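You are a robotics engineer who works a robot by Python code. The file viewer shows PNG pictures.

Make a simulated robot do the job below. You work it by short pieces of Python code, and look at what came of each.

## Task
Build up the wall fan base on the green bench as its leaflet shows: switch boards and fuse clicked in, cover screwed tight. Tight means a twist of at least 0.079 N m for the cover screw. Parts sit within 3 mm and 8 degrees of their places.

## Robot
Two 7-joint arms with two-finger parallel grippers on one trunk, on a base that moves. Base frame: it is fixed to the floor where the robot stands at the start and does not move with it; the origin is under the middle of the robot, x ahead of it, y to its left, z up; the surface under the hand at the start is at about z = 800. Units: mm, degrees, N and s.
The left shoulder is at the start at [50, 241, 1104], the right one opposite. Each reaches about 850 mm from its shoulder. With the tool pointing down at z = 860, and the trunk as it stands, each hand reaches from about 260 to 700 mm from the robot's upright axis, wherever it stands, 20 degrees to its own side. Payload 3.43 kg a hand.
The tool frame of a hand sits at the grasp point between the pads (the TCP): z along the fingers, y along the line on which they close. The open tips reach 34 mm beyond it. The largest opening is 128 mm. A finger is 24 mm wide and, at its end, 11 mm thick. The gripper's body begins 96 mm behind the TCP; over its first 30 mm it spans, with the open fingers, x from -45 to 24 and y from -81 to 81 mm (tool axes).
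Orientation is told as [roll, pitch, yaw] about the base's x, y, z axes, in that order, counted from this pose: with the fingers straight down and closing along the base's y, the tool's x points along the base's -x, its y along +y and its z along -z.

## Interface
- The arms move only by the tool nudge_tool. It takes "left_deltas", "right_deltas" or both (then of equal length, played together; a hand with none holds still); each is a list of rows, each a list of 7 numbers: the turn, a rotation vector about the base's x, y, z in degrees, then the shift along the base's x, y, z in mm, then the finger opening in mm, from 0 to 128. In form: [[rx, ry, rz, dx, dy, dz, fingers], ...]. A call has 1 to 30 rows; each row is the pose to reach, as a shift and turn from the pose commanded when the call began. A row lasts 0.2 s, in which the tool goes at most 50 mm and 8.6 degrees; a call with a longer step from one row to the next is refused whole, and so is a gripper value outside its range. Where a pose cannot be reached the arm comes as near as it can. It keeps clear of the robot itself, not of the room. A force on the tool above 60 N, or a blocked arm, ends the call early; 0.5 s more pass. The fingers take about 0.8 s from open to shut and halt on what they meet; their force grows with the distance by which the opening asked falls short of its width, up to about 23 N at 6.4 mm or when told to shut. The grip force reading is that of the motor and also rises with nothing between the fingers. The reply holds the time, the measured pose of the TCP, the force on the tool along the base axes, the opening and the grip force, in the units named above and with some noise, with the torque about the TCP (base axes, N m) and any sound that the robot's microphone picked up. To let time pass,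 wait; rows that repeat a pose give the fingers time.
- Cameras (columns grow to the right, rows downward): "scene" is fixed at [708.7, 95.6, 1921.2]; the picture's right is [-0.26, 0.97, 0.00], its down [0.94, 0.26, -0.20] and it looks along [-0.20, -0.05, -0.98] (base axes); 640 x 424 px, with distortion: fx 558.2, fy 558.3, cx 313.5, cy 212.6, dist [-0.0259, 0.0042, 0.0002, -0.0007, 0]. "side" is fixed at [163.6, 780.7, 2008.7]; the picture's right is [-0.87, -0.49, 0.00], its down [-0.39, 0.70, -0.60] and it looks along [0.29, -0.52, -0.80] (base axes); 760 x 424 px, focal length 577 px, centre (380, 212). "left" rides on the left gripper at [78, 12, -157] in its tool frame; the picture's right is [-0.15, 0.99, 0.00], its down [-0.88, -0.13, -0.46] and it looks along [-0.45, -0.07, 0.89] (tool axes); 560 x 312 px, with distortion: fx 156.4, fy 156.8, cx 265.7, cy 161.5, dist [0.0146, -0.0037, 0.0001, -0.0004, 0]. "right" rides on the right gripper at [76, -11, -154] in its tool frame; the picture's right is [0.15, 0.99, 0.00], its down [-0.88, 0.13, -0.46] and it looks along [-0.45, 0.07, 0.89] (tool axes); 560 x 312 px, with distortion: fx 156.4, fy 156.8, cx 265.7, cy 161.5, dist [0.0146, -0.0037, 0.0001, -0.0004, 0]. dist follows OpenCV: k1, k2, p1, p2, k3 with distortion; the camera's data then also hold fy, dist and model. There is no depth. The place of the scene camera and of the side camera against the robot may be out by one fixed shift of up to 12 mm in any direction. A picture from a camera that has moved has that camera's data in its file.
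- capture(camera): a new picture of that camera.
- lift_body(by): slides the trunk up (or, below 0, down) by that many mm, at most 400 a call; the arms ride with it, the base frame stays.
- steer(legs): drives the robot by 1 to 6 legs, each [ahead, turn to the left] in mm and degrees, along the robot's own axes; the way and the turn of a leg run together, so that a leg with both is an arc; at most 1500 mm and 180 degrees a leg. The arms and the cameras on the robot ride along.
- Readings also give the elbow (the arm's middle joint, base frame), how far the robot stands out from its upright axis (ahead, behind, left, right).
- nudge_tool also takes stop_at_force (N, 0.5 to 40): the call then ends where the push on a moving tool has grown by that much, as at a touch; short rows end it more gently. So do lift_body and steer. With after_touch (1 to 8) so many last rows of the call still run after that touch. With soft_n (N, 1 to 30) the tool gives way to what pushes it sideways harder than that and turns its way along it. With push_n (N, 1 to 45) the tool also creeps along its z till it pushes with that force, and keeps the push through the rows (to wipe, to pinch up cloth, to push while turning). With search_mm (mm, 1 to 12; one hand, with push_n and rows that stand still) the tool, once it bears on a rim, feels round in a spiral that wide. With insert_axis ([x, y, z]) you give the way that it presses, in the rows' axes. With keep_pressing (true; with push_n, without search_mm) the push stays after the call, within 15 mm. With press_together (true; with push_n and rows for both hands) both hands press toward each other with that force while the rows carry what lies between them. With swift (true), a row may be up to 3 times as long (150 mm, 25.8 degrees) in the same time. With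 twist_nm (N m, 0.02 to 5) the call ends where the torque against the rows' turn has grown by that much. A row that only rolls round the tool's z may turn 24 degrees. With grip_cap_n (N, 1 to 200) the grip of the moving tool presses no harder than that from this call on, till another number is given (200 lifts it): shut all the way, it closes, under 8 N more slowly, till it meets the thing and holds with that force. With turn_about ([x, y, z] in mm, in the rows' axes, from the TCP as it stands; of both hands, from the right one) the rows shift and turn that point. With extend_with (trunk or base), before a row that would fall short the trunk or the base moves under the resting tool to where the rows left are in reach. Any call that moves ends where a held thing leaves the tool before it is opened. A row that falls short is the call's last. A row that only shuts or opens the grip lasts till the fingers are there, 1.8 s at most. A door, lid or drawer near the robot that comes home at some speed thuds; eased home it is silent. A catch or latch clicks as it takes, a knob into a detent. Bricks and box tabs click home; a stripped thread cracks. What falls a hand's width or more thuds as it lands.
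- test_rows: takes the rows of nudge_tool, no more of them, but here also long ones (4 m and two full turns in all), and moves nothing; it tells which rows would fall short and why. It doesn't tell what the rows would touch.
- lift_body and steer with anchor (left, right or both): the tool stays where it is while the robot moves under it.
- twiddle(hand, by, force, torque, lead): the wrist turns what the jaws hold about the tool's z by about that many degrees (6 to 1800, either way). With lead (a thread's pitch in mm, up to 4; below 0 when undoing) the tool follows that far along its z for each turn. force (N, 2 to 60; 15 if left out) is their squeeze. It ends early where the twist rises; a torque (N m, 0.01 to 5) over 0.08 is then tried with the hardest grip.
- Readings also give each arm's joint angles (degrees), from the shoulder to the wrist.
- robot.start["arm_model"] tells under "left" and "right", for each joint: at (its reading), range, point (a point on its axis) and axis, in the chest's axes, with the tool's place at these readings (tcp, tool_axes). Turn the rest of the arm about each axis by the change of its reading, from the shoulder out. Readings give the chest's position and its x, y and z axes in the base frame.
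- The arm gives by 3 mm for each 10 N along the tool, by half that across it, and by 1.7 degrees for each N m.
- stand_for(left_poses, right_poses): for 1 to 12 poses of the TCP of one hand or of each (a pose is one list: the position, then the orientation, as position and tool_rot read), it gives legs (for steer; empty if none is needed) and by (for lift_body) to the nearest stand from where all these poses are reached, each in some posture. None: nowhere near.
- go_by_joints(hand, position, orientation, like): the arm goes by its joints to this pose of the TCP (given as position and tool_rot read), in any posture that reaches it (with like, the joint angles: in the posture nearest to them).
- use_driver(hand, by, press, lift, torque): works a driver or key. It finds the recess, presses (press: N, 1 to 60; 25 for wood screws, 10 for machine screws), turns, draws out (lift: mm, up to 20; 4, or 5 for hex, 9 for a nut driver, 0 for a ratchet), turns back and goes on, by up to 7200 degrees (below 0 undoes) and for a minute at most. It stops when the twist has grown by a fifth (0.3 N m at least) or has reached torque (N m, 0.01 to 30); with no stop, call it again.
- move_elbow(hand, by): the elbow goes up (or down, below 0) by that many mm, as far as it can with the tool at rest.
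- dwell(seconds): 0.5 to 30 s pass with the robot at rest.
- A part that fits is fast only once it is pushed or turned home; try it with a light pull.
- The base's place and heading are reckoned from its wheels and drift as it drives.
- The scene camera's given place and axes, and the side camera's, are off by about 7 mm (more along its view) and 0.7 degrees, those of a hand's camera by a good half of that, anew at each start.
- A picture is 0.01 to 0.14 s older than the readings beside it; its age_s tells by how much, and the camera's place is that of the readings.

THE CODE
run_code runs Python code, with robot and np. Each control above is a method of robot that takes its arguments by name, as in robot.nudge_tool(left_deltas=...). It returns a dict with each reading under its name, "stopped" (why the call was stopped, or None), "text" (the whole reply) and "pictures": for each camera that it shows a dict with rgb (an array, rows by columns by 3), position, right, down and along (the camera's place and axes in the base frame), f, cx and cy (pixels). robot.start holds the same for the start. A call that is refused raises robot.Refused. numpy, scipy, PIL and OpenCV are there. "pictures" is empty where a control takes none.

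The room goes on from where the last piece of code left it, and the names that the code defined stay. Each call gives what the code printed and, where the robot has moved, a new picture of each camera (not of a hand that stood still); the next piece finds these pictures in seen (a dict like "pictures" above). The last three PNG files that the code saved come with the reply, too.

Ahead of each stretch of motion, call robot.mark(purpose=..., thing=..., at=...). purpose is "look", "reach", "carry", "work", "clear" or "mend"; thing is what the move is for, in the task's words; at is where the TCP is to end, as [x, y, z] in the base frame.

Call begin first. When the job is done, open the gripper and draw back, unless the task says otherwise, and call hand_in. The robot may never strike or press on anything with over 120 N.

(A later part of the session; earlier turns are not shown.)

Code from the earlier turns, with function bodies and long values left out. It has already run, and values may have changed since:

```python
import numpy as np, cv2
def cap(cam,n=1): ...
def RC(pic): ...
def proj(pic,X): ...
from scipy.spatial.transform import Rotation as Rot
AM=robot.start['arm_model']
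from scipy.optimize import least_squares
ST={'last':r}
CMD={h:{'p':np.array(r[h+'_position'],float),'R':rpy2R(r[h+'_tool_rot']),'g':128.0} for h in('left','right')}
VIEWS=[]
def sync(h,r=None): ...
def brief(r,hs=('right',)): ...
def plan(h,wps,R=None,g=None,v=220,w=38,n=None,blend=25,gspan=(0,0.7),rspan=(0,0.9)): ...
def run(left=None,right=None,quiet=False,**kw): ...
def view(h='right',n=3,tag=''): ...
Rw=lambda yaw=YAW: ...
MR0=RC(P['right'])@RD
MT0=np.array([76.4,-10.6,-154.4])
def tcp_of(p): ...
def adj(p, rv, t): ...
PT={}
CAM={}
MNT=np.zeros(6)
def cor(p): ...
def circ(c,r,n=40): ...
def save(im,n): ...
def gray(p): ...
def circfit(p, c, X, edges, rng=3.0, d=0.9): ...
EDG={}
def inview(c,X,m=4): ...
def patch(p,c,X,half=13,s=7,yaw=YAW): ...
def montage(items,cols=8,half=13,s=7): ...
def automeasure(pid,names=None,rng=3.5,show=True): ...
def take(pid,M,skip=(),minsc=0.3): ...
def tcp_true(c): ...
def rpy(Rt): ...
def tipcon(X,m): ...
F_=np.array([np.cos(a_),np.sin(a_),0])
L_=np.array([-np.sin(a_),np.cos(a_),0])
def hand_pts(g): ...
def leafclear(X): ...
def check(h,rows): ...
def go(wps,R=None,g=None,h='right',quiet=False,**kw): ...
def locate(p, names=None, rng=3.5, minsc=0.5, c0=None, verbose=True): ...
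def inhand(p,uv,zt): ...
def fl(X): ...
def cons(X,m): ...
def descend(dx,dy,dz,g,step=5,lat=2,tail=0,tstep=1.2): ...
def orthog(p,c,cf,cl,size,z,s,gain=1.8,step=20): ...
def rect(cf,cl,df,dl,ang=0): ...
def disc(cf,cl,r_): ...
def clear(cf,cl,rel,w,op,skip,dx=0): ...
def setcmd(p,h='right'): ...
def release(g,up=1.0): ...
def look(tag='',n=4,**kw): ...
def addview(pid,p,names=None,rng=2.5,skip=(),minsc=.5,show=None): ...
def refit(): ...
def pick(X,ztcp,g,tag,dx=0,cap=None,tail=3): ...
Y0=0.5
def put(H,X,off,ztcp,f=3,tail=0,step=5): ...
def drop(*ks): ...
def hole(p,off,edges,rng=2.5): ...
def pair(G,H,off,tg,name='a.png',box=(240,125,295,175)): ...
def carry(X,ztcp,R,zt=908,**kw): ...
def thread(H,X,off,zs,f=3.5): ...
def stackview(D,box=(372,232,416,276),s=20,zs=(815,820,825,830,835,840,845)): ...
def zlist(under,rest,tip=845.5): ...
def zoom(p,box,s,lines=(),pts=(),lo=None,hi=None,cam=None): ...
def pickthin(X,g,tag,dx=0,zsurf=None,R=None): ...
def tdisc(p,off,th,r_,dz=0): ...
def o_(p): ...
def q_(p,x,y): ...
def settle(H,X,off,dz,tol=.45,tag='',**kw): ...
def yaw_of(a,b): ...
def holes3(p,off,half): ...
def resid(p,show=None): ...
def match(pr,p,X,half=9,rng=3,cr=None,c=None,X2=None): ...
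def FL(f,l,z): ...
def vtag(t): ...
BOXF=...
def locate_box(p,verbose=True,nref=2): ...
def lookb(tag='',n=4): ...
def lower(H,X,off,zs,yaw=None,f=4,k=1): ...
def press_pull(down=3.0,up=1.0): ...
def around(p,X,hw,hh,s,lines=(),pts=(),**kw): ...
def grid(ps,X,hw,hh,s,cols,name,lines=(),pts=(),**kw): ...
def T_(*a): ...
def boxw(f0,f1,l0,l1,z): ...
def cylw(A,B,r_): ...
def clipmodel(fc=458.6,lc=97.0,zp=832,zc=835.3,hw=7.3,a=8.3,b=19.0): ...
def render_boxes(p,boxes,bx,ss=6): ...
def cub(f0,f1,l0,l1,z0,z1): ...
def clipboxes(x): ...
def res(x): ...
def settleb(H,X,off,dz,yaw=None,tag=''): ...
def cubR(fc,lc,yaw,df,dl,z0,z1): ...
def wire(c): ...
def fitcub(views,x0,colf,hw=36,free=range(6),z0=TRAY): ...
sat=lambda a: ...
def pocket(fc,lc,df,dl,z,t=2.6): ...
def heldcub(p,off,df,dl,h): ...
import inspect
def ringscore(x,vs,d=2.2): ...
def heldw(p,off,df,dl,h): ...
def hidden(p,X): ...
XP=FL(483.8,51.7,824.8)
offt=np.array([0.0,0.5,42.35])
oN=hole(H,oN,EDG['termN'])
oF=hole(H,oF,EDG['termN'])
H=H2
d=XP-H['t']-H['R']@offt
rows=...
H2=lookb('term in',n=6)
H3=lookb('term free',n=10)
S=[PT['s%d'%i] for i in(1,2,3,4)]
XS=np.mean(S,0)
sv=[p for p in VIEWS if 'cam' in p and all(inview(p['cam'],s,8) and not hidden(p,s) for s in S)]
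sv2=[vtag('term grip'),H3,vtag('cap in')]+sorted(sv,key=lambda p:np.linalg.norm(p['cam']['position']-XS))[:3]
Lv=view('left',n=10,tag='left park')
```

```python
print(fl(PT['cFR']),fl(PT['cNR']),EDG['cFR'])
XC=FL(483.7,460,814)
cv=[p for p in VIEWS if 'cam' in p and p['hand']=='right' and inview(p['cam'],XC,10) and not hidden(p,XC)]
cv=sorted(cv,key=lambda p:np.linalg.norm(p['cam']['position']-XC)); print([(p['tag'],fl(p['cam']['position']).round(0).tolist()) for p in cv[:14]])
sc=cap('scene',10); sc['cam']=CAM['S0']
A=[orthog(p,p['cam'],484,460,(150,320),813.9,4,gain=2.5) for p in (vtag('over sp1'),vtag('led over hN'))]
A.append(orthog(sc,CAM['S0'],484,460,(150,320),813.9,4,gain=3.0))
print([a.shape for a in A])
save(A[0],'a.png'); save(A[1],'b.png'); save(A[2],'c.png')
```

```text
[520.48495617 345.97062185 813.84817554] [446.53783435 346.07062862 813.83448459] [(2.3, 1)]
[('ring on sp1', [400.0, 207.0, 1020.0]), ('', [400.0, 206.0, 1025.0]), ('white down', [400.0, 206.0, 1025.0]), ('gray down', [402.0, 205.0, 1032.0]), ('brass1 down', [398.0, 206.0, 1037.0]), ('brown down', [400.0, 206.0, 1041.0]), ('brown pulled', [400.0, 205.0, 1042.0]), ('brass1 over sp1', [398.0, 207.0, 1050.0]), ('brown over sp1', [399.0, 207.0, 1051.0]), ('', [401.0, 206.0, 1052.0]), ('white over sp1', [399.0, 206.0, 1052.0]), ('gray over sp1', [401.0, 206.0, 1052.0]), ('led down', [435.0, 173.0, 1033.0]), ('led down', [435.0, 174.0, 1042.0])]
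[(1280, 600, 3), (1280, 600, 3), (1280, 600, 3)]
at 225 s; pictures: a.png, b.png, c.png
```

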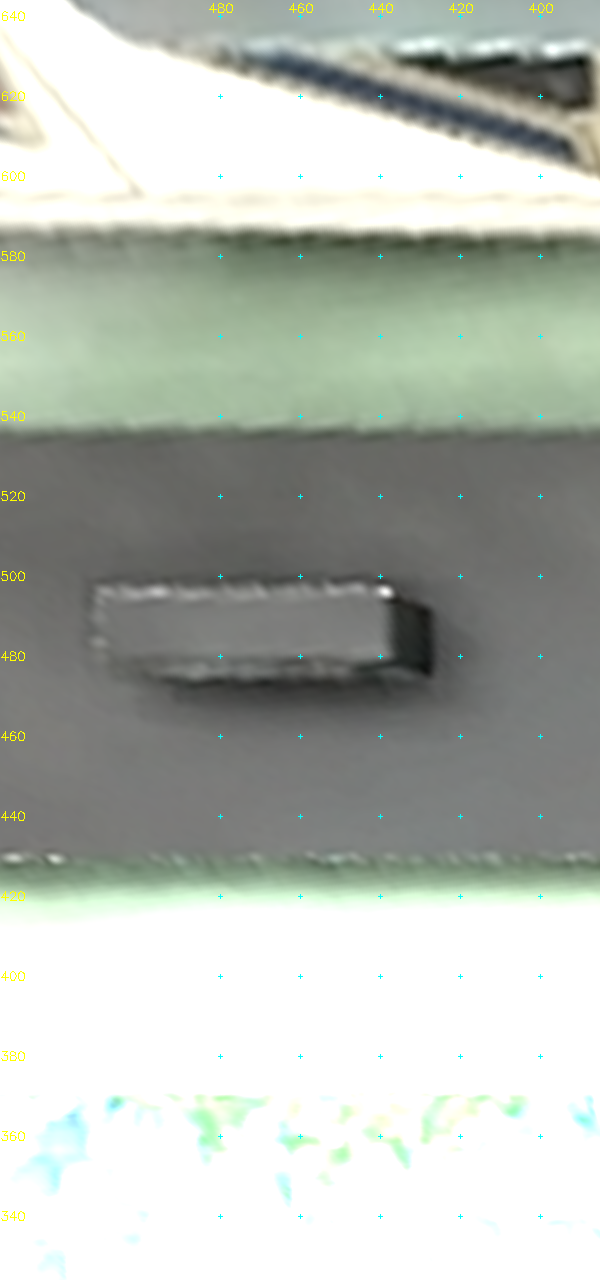

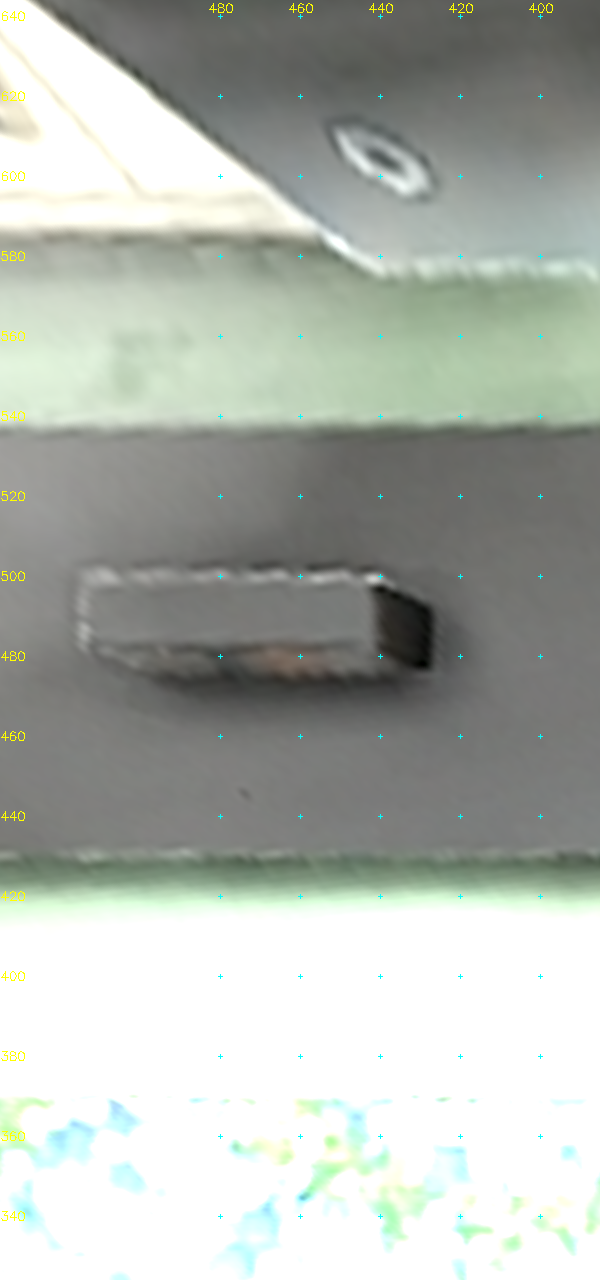

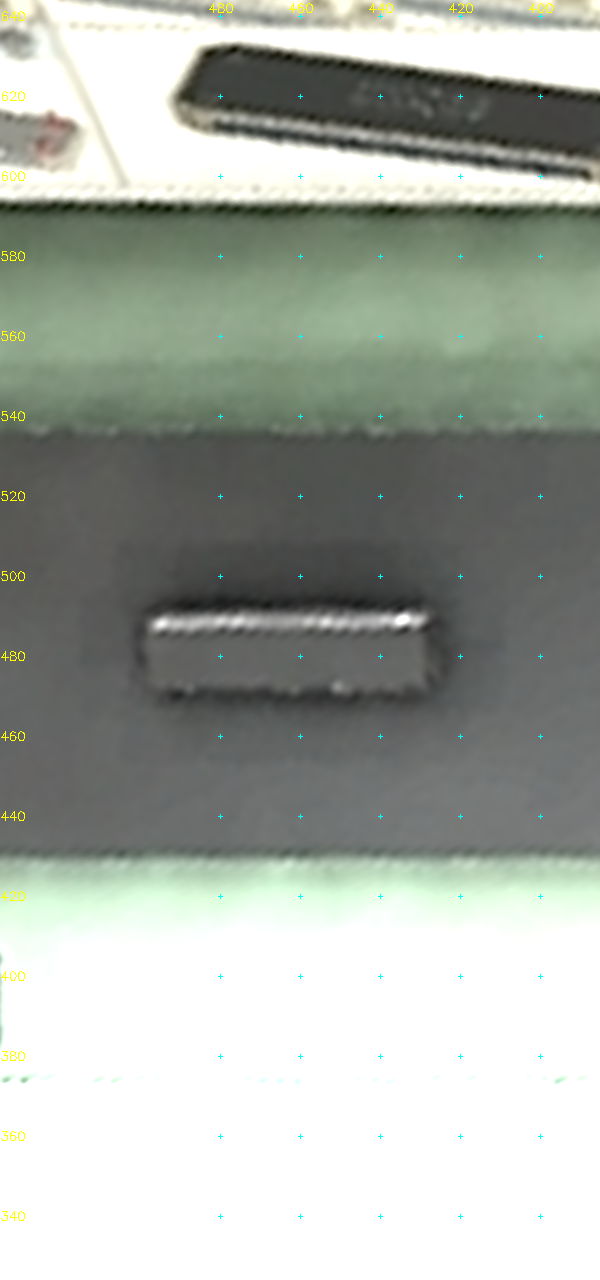

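```python
def octa(fc,lc,df,dl,ch,z,yaw=0):
    a=np.radians(yaw); u=np.cos(a)*F_+np.sin(a)*L_; v=-np.sin(a)*F_+np.cos(a)*L_; c=FL(fc,lc,z)
    P=[(df/2,dl/2-ch),(df/2-ch,dl/2),(-df/2+ch,dl/2),(-df/2,dl/2-ch),(-df/2,-dl/2+ch),(-df/2+ch,-dl/2),(df/2-ch,-dl/2),(df/2,-dl/2+ch)]
    return np.array([c+x*u+y*v for x,y in P+P[:1]])
p=vtag('over sp1')
save(np.vstack([orthog(p,p['cam'],484,460,(310,140),813.9,4,gain=2.5),orthog(sc,CAM['S0'],484,460,(310,140),813.9,4,gain=3.0)]),'a.png')
q=vtag('led over hF'); q2=vtag('cap over pocket 2')
save(np.vstack([orthog(q,q['cam'],484,142,(310,140),853,4,gain=1.2),orthog(q2,q2['cam'],484,142,(310,140),853,4,gain=1.2)]),'b.png')
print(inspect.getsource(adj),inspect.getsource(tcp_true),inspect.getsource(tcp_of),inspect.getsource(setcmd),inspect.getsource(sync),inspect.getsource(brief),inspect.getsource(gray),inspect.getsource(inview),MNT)
```

```text
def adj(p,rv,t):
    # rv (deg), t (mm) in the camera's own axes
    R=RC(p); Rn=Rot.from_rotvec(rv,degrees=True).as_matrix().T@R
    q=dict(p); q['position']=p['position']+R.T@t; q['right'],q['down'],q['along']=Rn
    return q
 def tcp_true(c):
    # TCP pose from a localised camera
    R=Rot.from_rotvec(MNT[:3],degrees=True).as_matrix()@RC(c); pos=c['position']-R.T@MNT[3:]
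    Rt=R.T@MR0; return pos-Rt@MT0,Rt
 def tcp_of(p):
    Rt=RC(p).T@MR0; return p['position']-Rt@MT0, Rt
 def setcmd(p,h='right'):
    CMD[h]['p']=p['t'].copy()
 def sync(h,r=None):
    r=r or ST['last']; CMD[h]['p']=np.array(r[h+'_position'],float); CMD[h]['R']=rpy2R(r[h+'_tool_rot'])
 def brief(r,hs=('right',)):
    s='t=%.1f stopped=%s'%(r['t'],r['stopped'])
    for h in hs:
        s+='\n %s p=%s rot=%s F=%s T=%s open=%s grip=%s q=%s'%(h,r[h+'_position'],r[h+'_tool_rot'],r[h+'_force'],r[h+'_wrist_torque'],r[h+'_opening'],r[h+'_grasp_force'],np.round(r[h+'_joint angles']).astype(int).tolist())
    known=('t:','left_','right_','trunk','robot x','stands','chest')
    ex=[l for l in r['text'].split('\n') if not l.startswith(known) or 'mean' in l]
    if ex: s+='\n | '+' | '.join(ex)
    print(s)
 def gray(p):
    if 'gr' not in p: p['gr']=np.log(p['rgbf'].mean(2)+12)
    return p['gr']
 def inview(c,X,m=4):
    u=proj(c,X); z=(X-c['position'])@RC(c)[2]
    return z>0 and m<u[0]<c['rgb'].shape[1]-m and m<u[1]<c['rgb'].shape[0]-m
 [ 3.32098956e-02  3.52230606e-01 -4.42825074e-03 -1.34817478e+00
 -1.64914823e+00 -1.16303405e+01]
at 225 s; pictures: a.png, b.png
```

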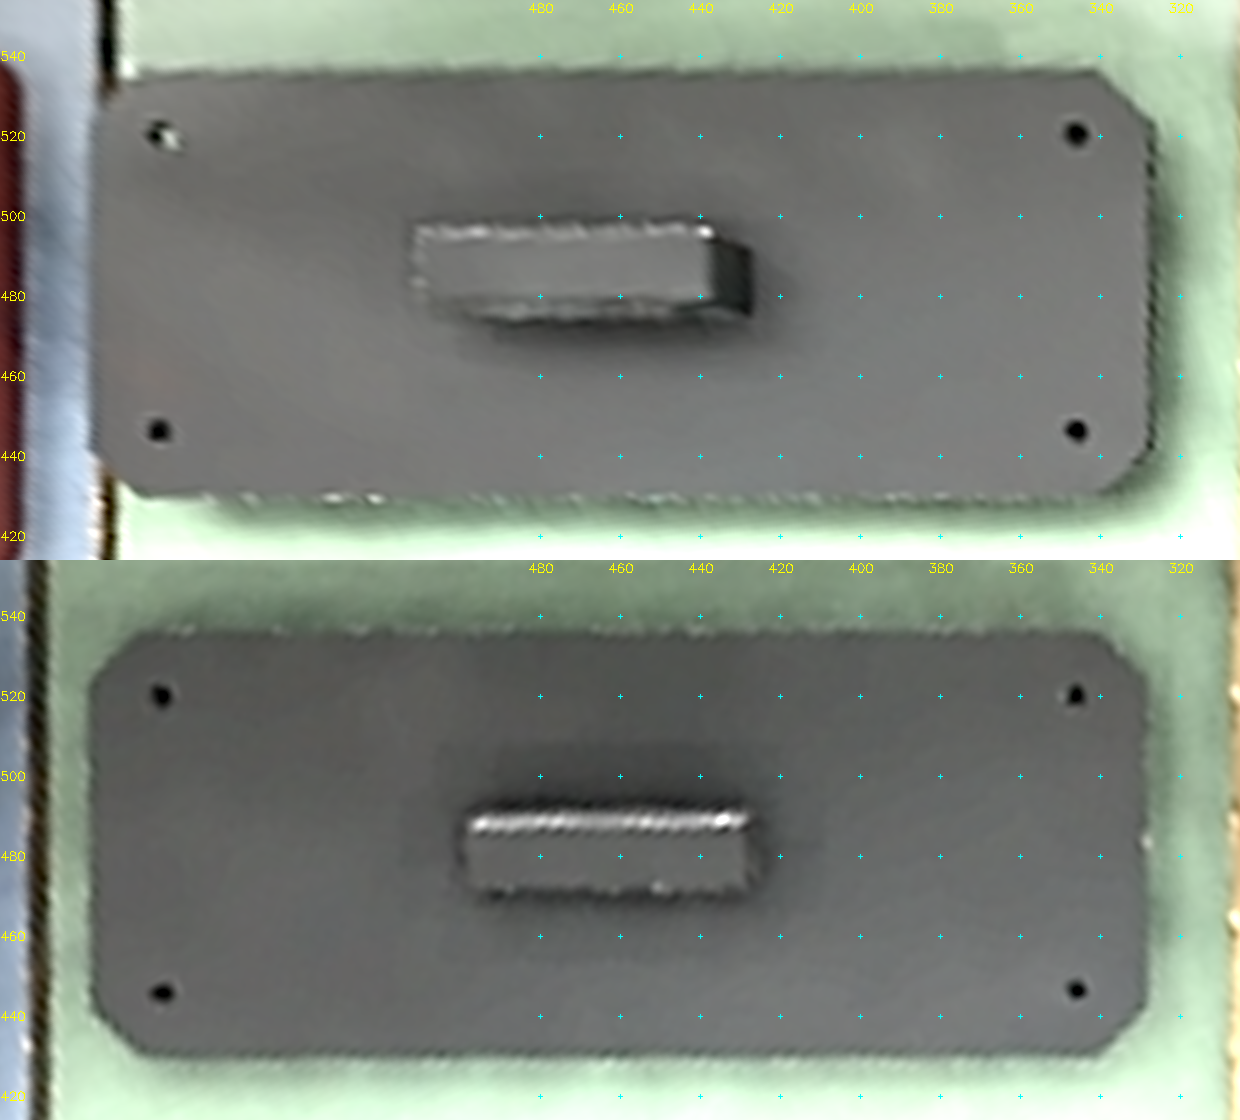

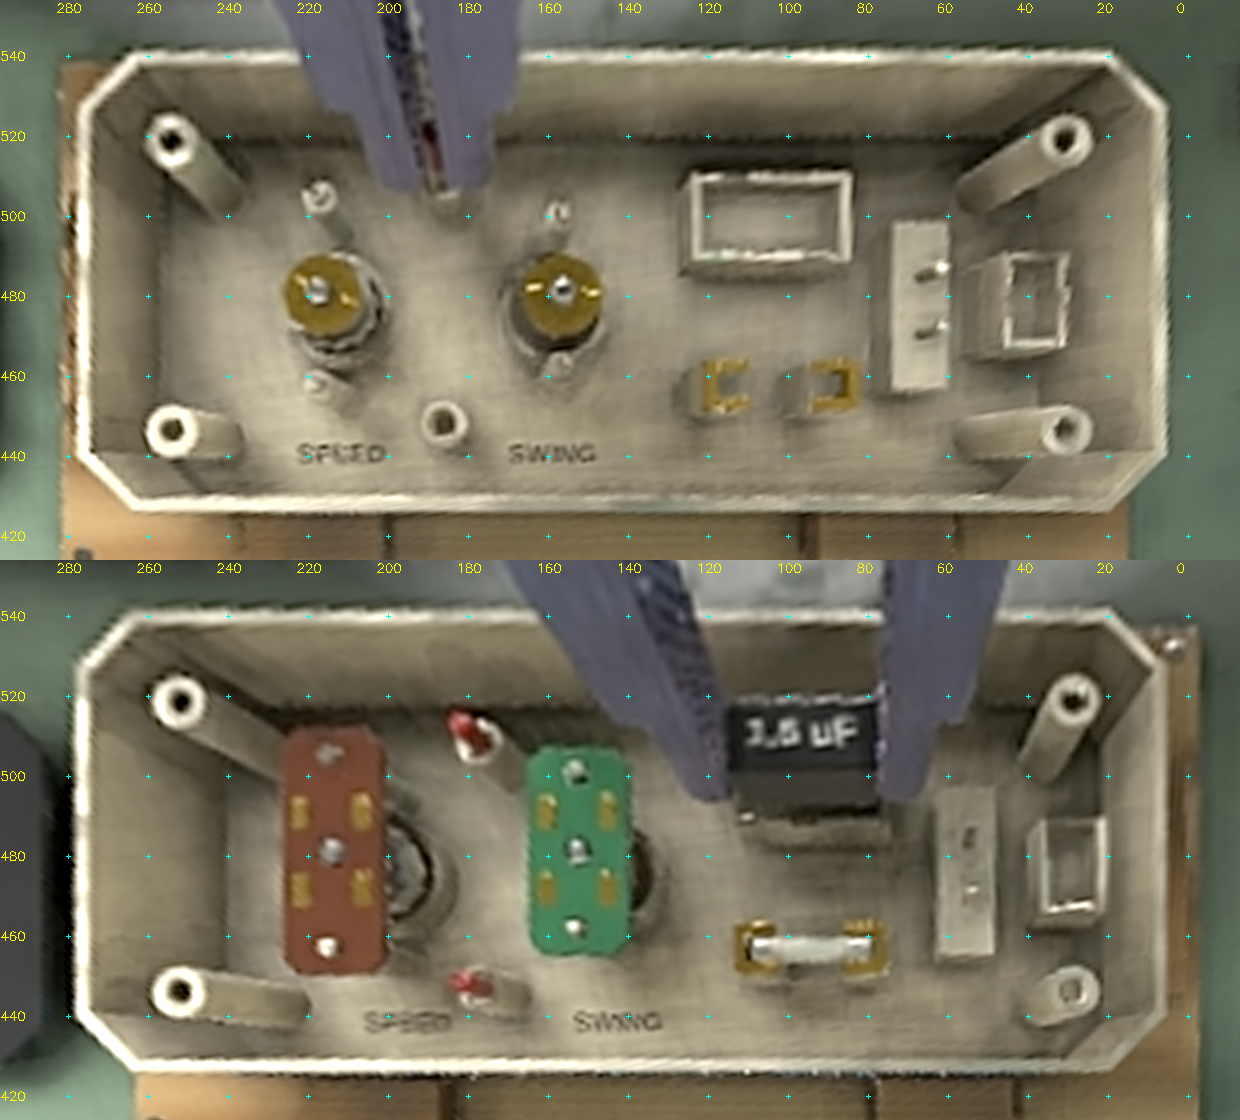

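```python
sync('left')
XBAR=FL(483.6,460.5,813.9); XBOX=FL(483.6,141.7,853)
for yw in(-101,79):
    R=Rw(yw); c=CMD['left']
    rv=Rot.from_matrix(R@c['R'].T).as_rotvec(degrees=True)
    rows=[[*rv,*(X-c['p']),40] for X in (XBAR+[0,0,60],XBAR+[0,0,37],XBAR+[0,0,110],XBOX+[0,0,70],XBOX+[0,0,37])]
    print(yw,robot.test_rows(left_deltas=rows)['text'],check('left',np.array(rows)))
print(AM['left']['range'],AM['right']['range'])
print(ST['last']['text'])
```

```text
-101 every row is in reach 73.2
79 left hand would fall short: row 4, 5 (row 4: the arm would meet the other arm; short by 50.0 mm and 0.0 degrees; the last pose is in reach with the trunk moved by 50.0 mm; with extend_with the robot looks for a place from which the rows are in reach) 73.2
[[-66.0, 170.0], [-23.0, 147.0], [-147.0, 147.0], [2.0, 144.0], [-164.0, 164.0], [-115.0, 115.0], [-172.0, 172.0]] [[-66.0, 170.0], [-23.0, 147.0], [-147.0, 147.0], [2.0, 144.0], [-164.0, 164.0], [-115.0, 115.0], [-172.0, 172.0]]
t: 225.0
left_position: [531.0, 431.1, 1018.8]
left_tool_rot: [0.1, 0.0, -11.1]
left_force: [0.2, 0.6, 0.0]
left_mean force: [-0.1, 0.11, 0.23]
left_wrist_torque: [-0.01, 0.03, -0.02]
left_opening: 49.9
left_grasp_force: 0.1
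left_joint angles: [115.2, 63.5, -94.9, 97.4, 103.6, -106.0, 16.1]
left_elbow: [266.0, 544.1, 1167.5]
right_position: [485.5, -43.4, 869.3]
right_tool_rot: [-0.3, 0.2, -10.7]
right_force: [-0.5, 0.3, 0.2]
right_mean force: [-0.05, 0.37, 0.11]
right_wrist_torque: [0.01, -0.01, 0.06]
right_opening: 19.0
right_grasp_force: 0.0
right_joint angles: [82.1, 34.2, -81.7, 126.5, -92.7, 97.2, -69.3]
right_elbow: [515.7, -335.1, 1070.0]
right joints allow a turn about the tool's z of: [240.0, -100.0]
trunk travel left (down, up): [-274.0, 127.0]
robot x, y, heading: [151.5, 14.7, 8.5]
stands out: [485.0, 280.0, 572.0, 460.0]
chest position: [148.5, 10.4, 1104.2]
chest axes: [[0.9896, 0.1437, 0.0], [-0.1437, 0.9896, 0.0], [0.0, 0.0, 1.0]]
at 225 s; pictures: scene, side
```

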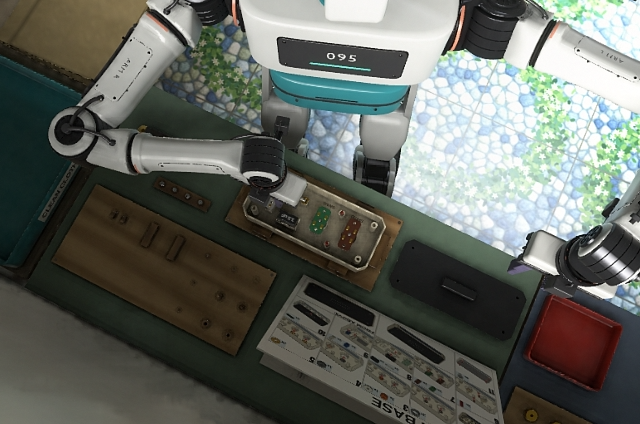

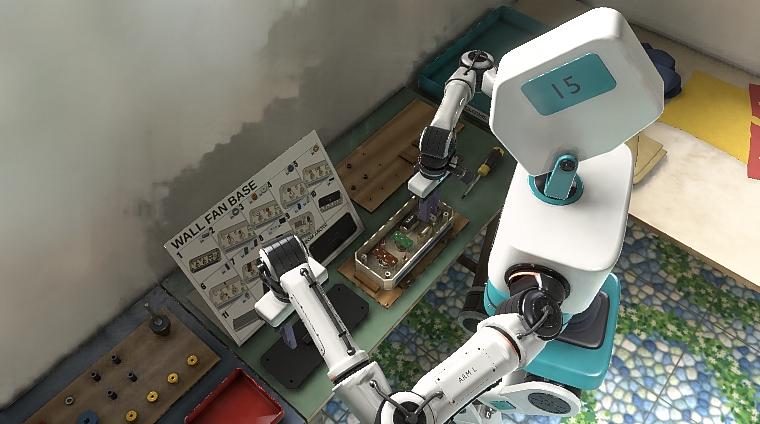

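```python
def go2(Ls,Rs,quiet=False,test=True,**kw):
    a=plan('left',**Ls); b=plan('right',**Rs); n=max(len(a),len(b))
    a=plan('left',**{**Ls,'n':n}); b=plan('right',**{**Rs,'n':n})
    cl=(check('left',a),check('right',b))
    tr=robot.test_rows(left_deltas=a.tolist(),right_deltas=b.tolist())['text']
    if min(cl)<4 or (test and 'every row is in reach' not in tr): raise RuntimeError((cl,tr))
    print('rows',n,'leaflet clearance',cl)
    return run(left=a,right=b,quiet=quiet,**kw)
RL=Rw(-101); Rs_=Rw(-11)
t=CMD['right']['p']; s1=PT['s1']-Rs_@[0,Y0,0]
robot.mark(purpose='reach',thing='cover',at=(XBAR+[0,0,37]).round(1).tolist())
go2(dict(wps=[XBAR+[0,0,110],XBAR+[0,0,62]],R=RL,g=40,w=42),
    dict(wps=[[t[0],t[1],910],[s1[0],s1[1],910],[s1[0],s1[1],858]],R=Rs_,g=17,blend=22,gspan=(.4,.8)))
S1=look('s1 hover',n=10)
Lv2=view('left',n=10,tag='cover hover')
grid([S1],PT['s1'],42,34,11,1,'a.png',lines=[circ(s,4.75) for s in S])
Lv2['cam']=Lv2
save(zoom(Lv2,(140,0,400,200),5,cam=Lv2,lines=[octa(483.4,460.2,106,264.5,13,813.9),boxw(474.6,492.6,425.5,495.5,825.9)]),'b.png')
```

```text
rows 18 leaflet clearance (np.float64(85.7), np.float64(100.2))
t=229.0 stopped=None
 left p=[561.9, 357.5, 875.8] rot=[0.0, -0.3, -100.9] F=[1.0, -1.0, -0.5] T=[0.01, -0.01, 0.0] open=41.1 grip=0.0 q=[97, 56, -97, 103, 94, -88, -63]
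 right p=[530.6, -188.0, 859.7] rot=[0.3, 0.0, -11.1] F=[-1.4, -0.2, 0.2] T=[0.0, 0.01, 0.01] open=16.9 grip=0.1 q=[76, 65, -76, 129, -94, 94, -97]
 | left joints allow a turn about the tool's z of: [110.0, -230.0] | right joints allow a turn about the tool's z of: [270.0, -70.0]
loc [ 529.83 -188.53  859.37] [  0.3   -0.08 -11.17] n 4 med 0.13 bad [] | read [ 528.9 -187.8  858.6] cmd [ 527.6 -187.8  858. ]
[(223, 111)]
at 229 s; pictures: scene, right, left, side, a.png, b.png
```

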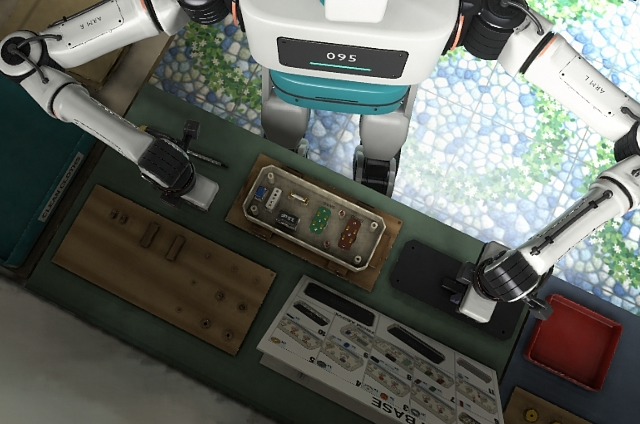

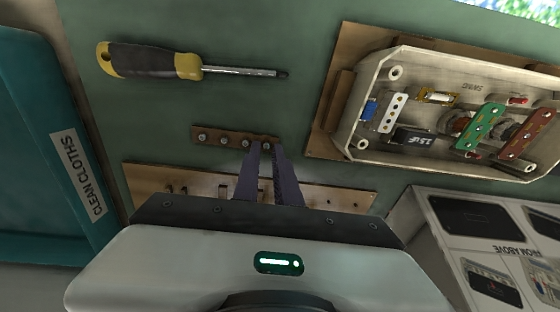

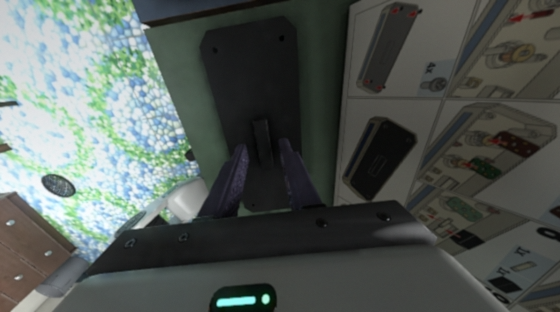

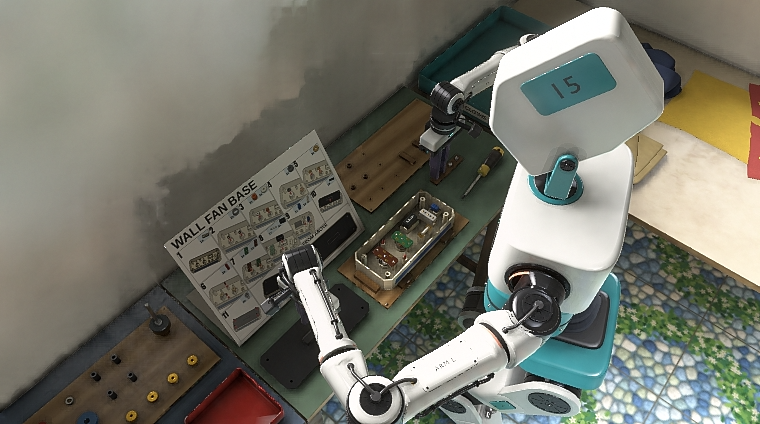

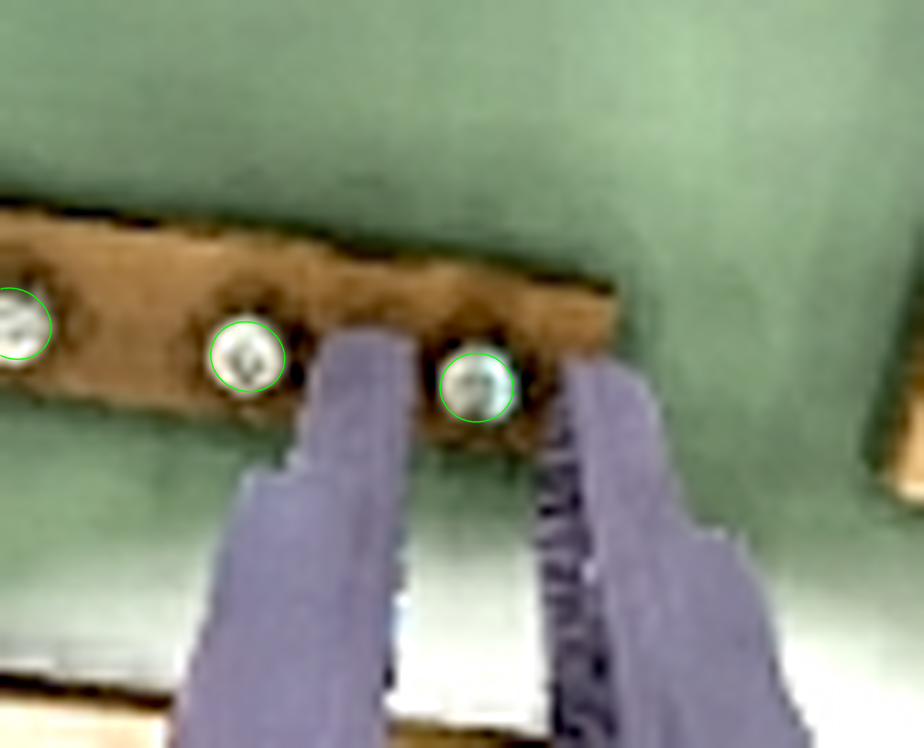

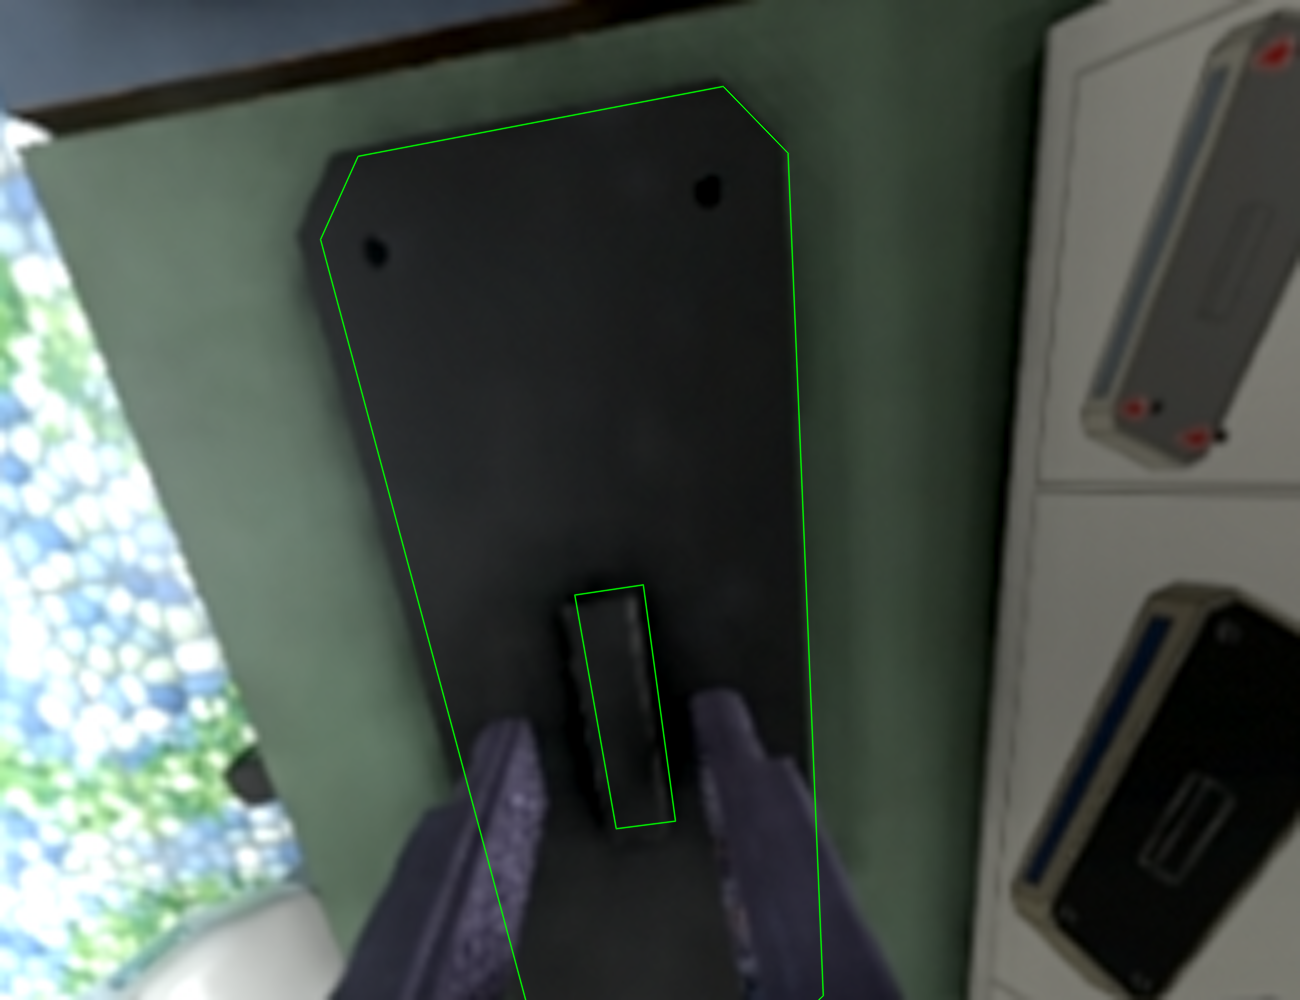

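```python
PT['cFL']=FL(520.35,574.3,813.85); PT['cNL']=FL(446.35,574.4,813.85)
def blob(p,uv,r=2.5,sg=-1):
    g=p['rgbf'].mean(2); uv=np.array(uv,float)
    for it in range(6):
        x0,y0=np.round(uv).astype(int); R_=int(np.ceil(r))+2
        Y,X=np.mgrid[y0-R_:y0+R_+1,x0-R_:x0+R_+1]; a=g[Y,X]; d=np.hypot(X-uv[0],Y-uv[1])
        bg=np.median(a[(d>r)&(d<r+2)]); w=np.clip(sg*(a-bg),0,None)*np.clip(r+.5-d,0,1)
        uv=np.array([(w*X).sum(),(w*Y).sum()])/w.sum()
    return uv
obsL=[(Lv2,'cNL',blob(Lv2,(214.5,49.9),3)),(Lv2,'cFL',blob(Lv2,(281.1,37.7),3)),(Lv2,'cNR',blob(Lv2,(252.5,204.5),2)),
      (Lv,'cNR',blob(Lv,(188.3,133.9),2)),(Lv,'cFR',blob(Lv,(199.1,161.9),2)),(Lv,'cNL',blob(Lv,(285.9,119.9),2)),(Lv,'bNL',blob(Lv,(141.1,144.7),1.5)),(Lv,'bFL',blob(Lv,(157.5,174.3),1.5))]
for o in obsL: print(o[1],o[2].round(1),(proj(o[0],PT[o[1]])-o[2]).round(1))
# nominal mount
RLn=RC(Lv2)@Lv2['Rt']; TLn=Lv2['Rt'].T@(Lv2['position']-Lv2['tcp']); print(RLn.round(3),TLn.round(1)); print(MR0.round(3),MT0.round(1))
def fL(x): return np.r_[np.concatenate([(proj(adj(p,x[:3],x[3:]),PT[k])-u)/.3 for p,k,u in obsL]),x[:3]/.5,x[3:]/6]
s=least_squares(fL,np.zeros(6)); MNL=s.x; print(MNL.round(2),(s.fun[:-6]*.3).round(1))
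c2=adj(Lv2,MNL[:3],MNL[3:]); tL,RLt=Lv2['tcp'],Lv2['Rt']
fing=[(np.array([tL+RLt@[x,sg*(Lv2['open']/2+y),34.6] for x,y in[(-12,0),(12,0),(12,11),(-12,11),(-12,0)]]),(255,255,0)) for sg in(1,-1)]
save(zoom(Lv2,(190,90,350,215),8,cam=c2,lines=fing+[octa(483.4,460.2,106,264.5,13,813.9),boxw(474.6,492.6,425.5,495.5,825.9)]),'b.png')
print(fl(tL))
```

```text
cNL [214.7  50. ] [3.8 0.4]
cFL [281.2  37.8] [1.7 0.9]
cNR [252.9 204.6] [ 1.4 -2.6]
cNR [188.6 134.4] [ 3.7 -0.4]
cFR [199.3 162.2] [ 3.1 -0.7]
cNL [285.7 119.9] [ 2.4 -0.2]
bNL [141.3 145.7] [ 4.7 -1.1]
bFL [157.2 173.5] [ 3.8 -0.5]
[[-0.147  0.989  0.001]
 [-0.88  -0.13  -0.456]
 [-0.451 -0.068  0.89 ]] [  78.2   12.4 -157.2]
[[ 0.147  0.989  0.   ]
 [-0.881  0.131 -0.455]
 [-0.45   0.067  0.891]] [  76.4  -10.6 -154.4]
[-0.58  0.71  0.19 -0.1  -5.4   4.42] [-0.1 -0.2  0.   0.3 -0.5 -0.6  0.2  0.   0.2  0.   0.7 -0.  -0.2 -0.2
 -0.1  0.7]
[483.36209853 458.14729258 875.8       ]
at 229 s; pictures: b.png
```

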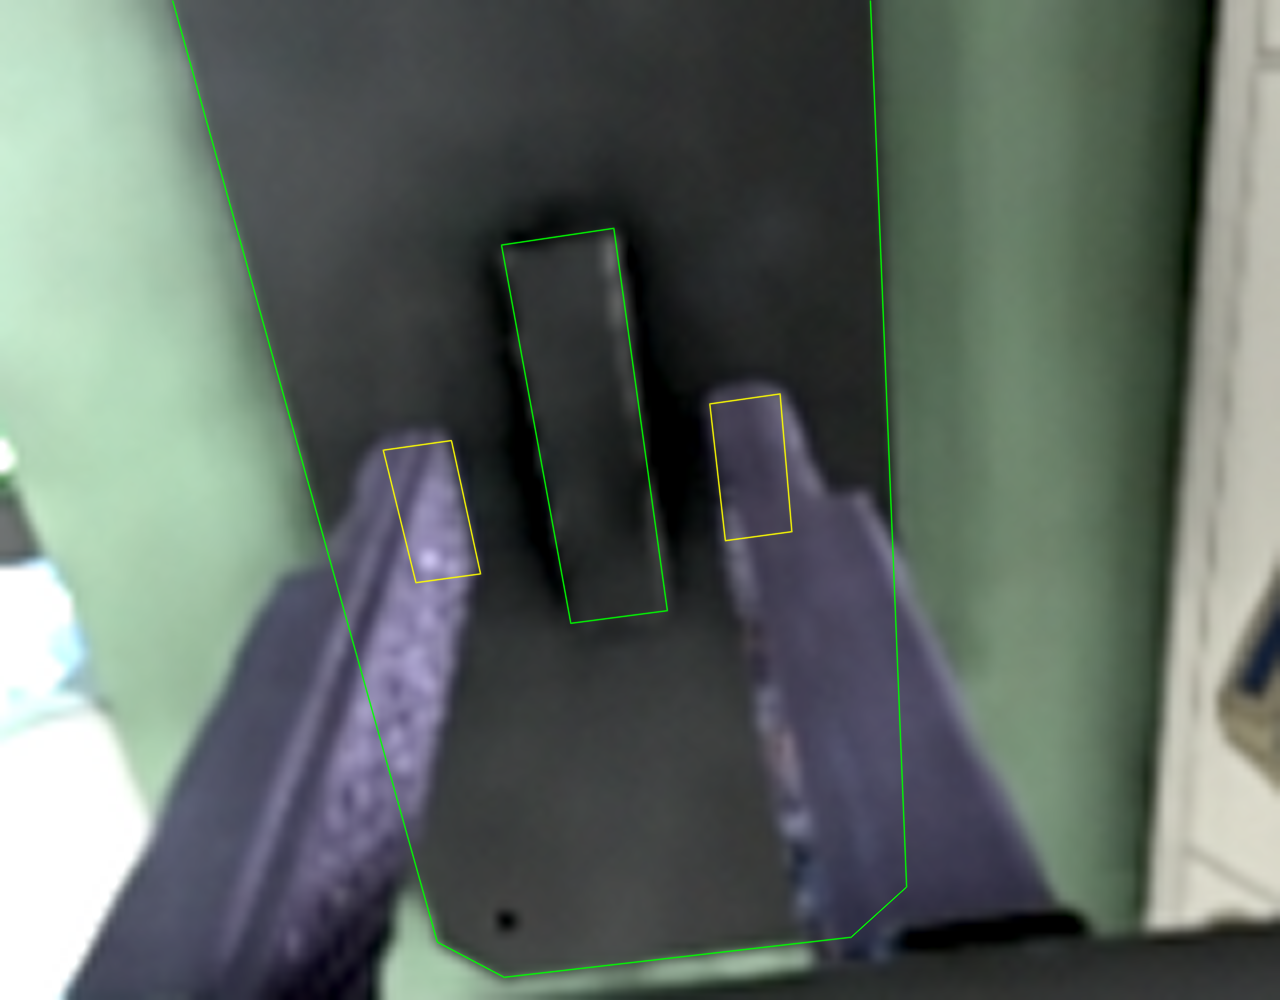

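```python
vv=[vtag('term grip'),vtag('term hover'),vtag('cap in'),vtag('led down'),vtag('white grip'),vtag('brass2 grip')]
s2=PT['s2']
ln=[circ(s2,4.6),(circ(s2-[0,0,3.6],4.6),(255,0,255)),(circ(s2-[0,0,11],2.3),(255,0,0))]
grid(vv,s2-[0,0,5],13,11,17,3,'a.png',lines=ln,lo=20,hi=200)
grid(vv,s2-[0,0,5],13,11,17,3,'b.png',lo=20,hi=200)
```

```text
[(58, 85), (71, 83), (113, 142), (64, 168), (152, 92), (400, 83)]
[(58, 85), (71, 83), (113, 142), (64, 168), (152, 92), (400, 83)]
at 229 s; pictures: a.png, b.png
```

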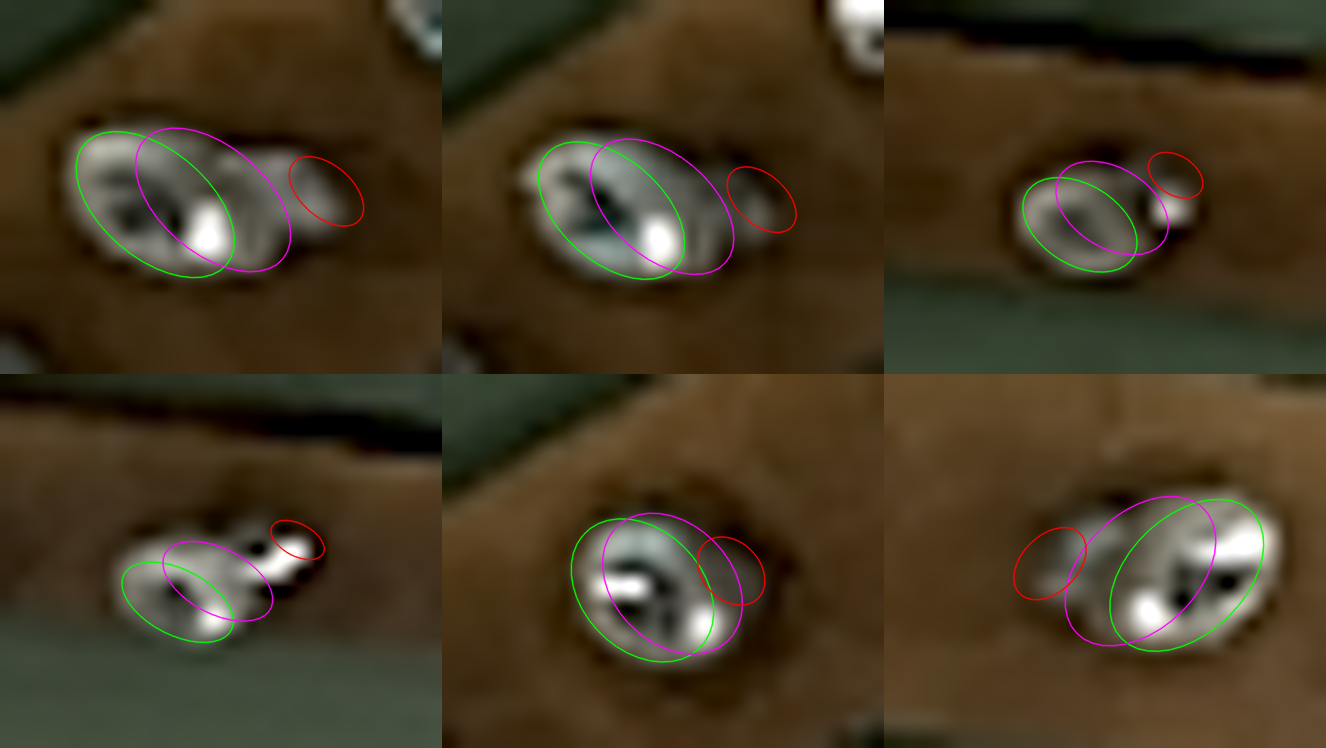

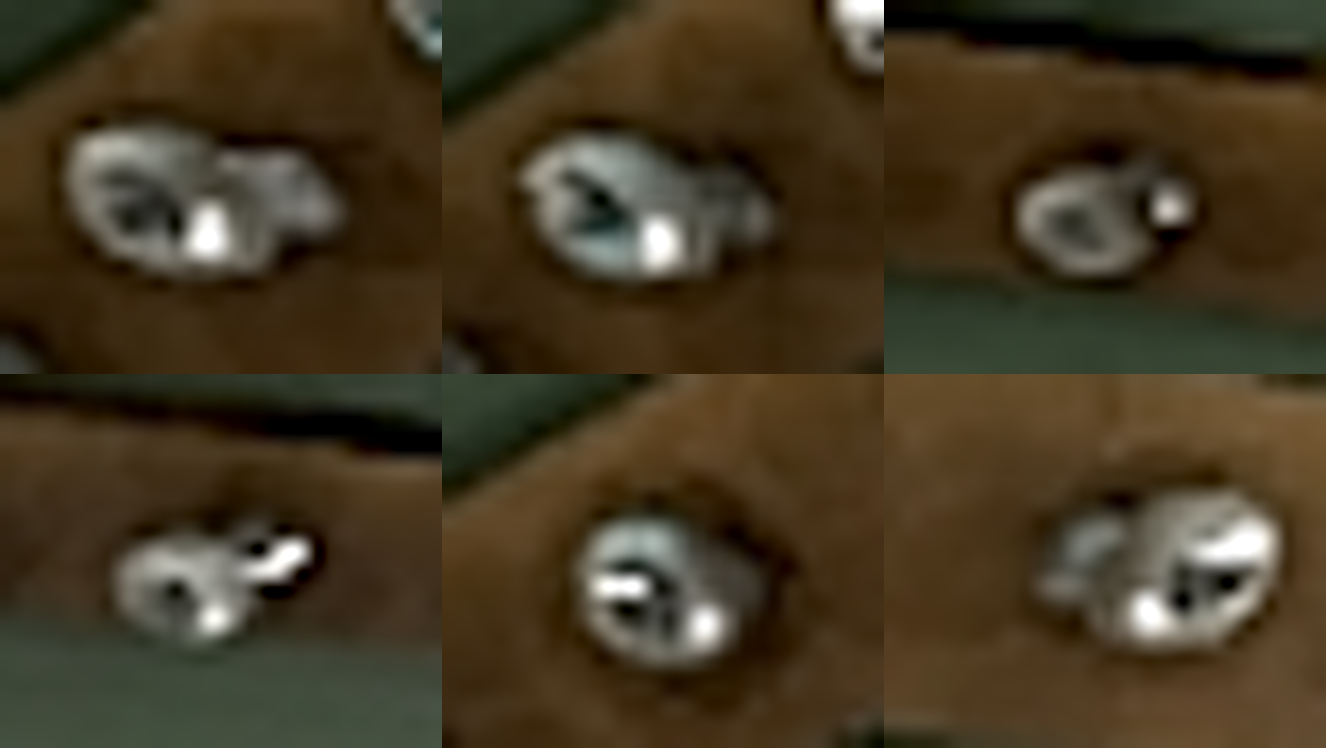

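```python
sync('left'); CMD['left']['R']=RL
dl=XBAR-0.8*L_-CMD['left']['p']; dl[2]=851-CMD['left']['p'][2]
dr=PT['s1']-Rs_@[0,Y0,0]-CMD['right']['p']; dr[2]=843.6-CMD['right']['p'][2]
u=[.2,.4,.6,.77,.88,.95,1]
rowsL=[[0,0,0,dl[0]*min(1,(i+1)/2),dl[1]*min(1,(i+1)/2),dl[2]*k,30] for i,k in enumerate(u)]
rowsR=[[0,0,0,dr[0]*min(1,(i+1)/2),dr[1]*min(1,(i+1)/2),dr[2]*k,17] for i,k in enumerate(u)]
r=run(left=rowsL,right=rowsR,stop_at_force=4)
S1b=look('s1 around',n=8); o=S1b['R'].T@(PT['s1']-S1b['t']); print('screw in tool',o.round(2))
Lv3=view('left',n=8,tag='cover around'); c3=adj(Lv3,MNL[:3],MNL[3:])
save(zoom(Lv3,(190,90,350,215),8,cam=c3,lines=[octa(483.4,460.2,106,264.5,13,813.9),boxw(474.6,492.6,425.5,495.5,825.9)]),'b.png')
grid([S1b],PT['s1'],42,34,11,1,'a.png',lines=[circ(s,4.75) for s in S])
```

```text
t=230.9 stopped=None
 left p=[562.8, 359.9, 852.4] rot=[0.0, -0.3, -100.9] F=[-0.5, -0.3, -0.1] T=[0.02, 0.03, -0.01] open=29.8 grip=0.1 q=[94, 56, -98, 102, 92, -85, -63]
 right p=[527.6, -189.5, 843.3] rot=[0.3, 0.0, -11.1] F=[-0.6, -0.5, 0.5] T=[0.02, 0.02, 0.0] open=16.9 grip=0.1 q=[74, 65, -77, 129, -96, 93, -97]
 | left joints allow a turn about the tool's z of: [110.0, -230.0] | right joints allow a turn about the tool's z of: [270.0, -70.0]
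loc [ 527.31 -188.73  843.73] [  0.31  -0.06 -11.17] n 4 med 0.08 bad [] | read [ 527.1 -188.6  843. ] cmd [ 527.6 -187.8  843.6]
screw in tool [-0.08  1.35 29.79]
[(224, 117)]
at 231 s; pictures: scene, right, left, side, b.png, a.png
```

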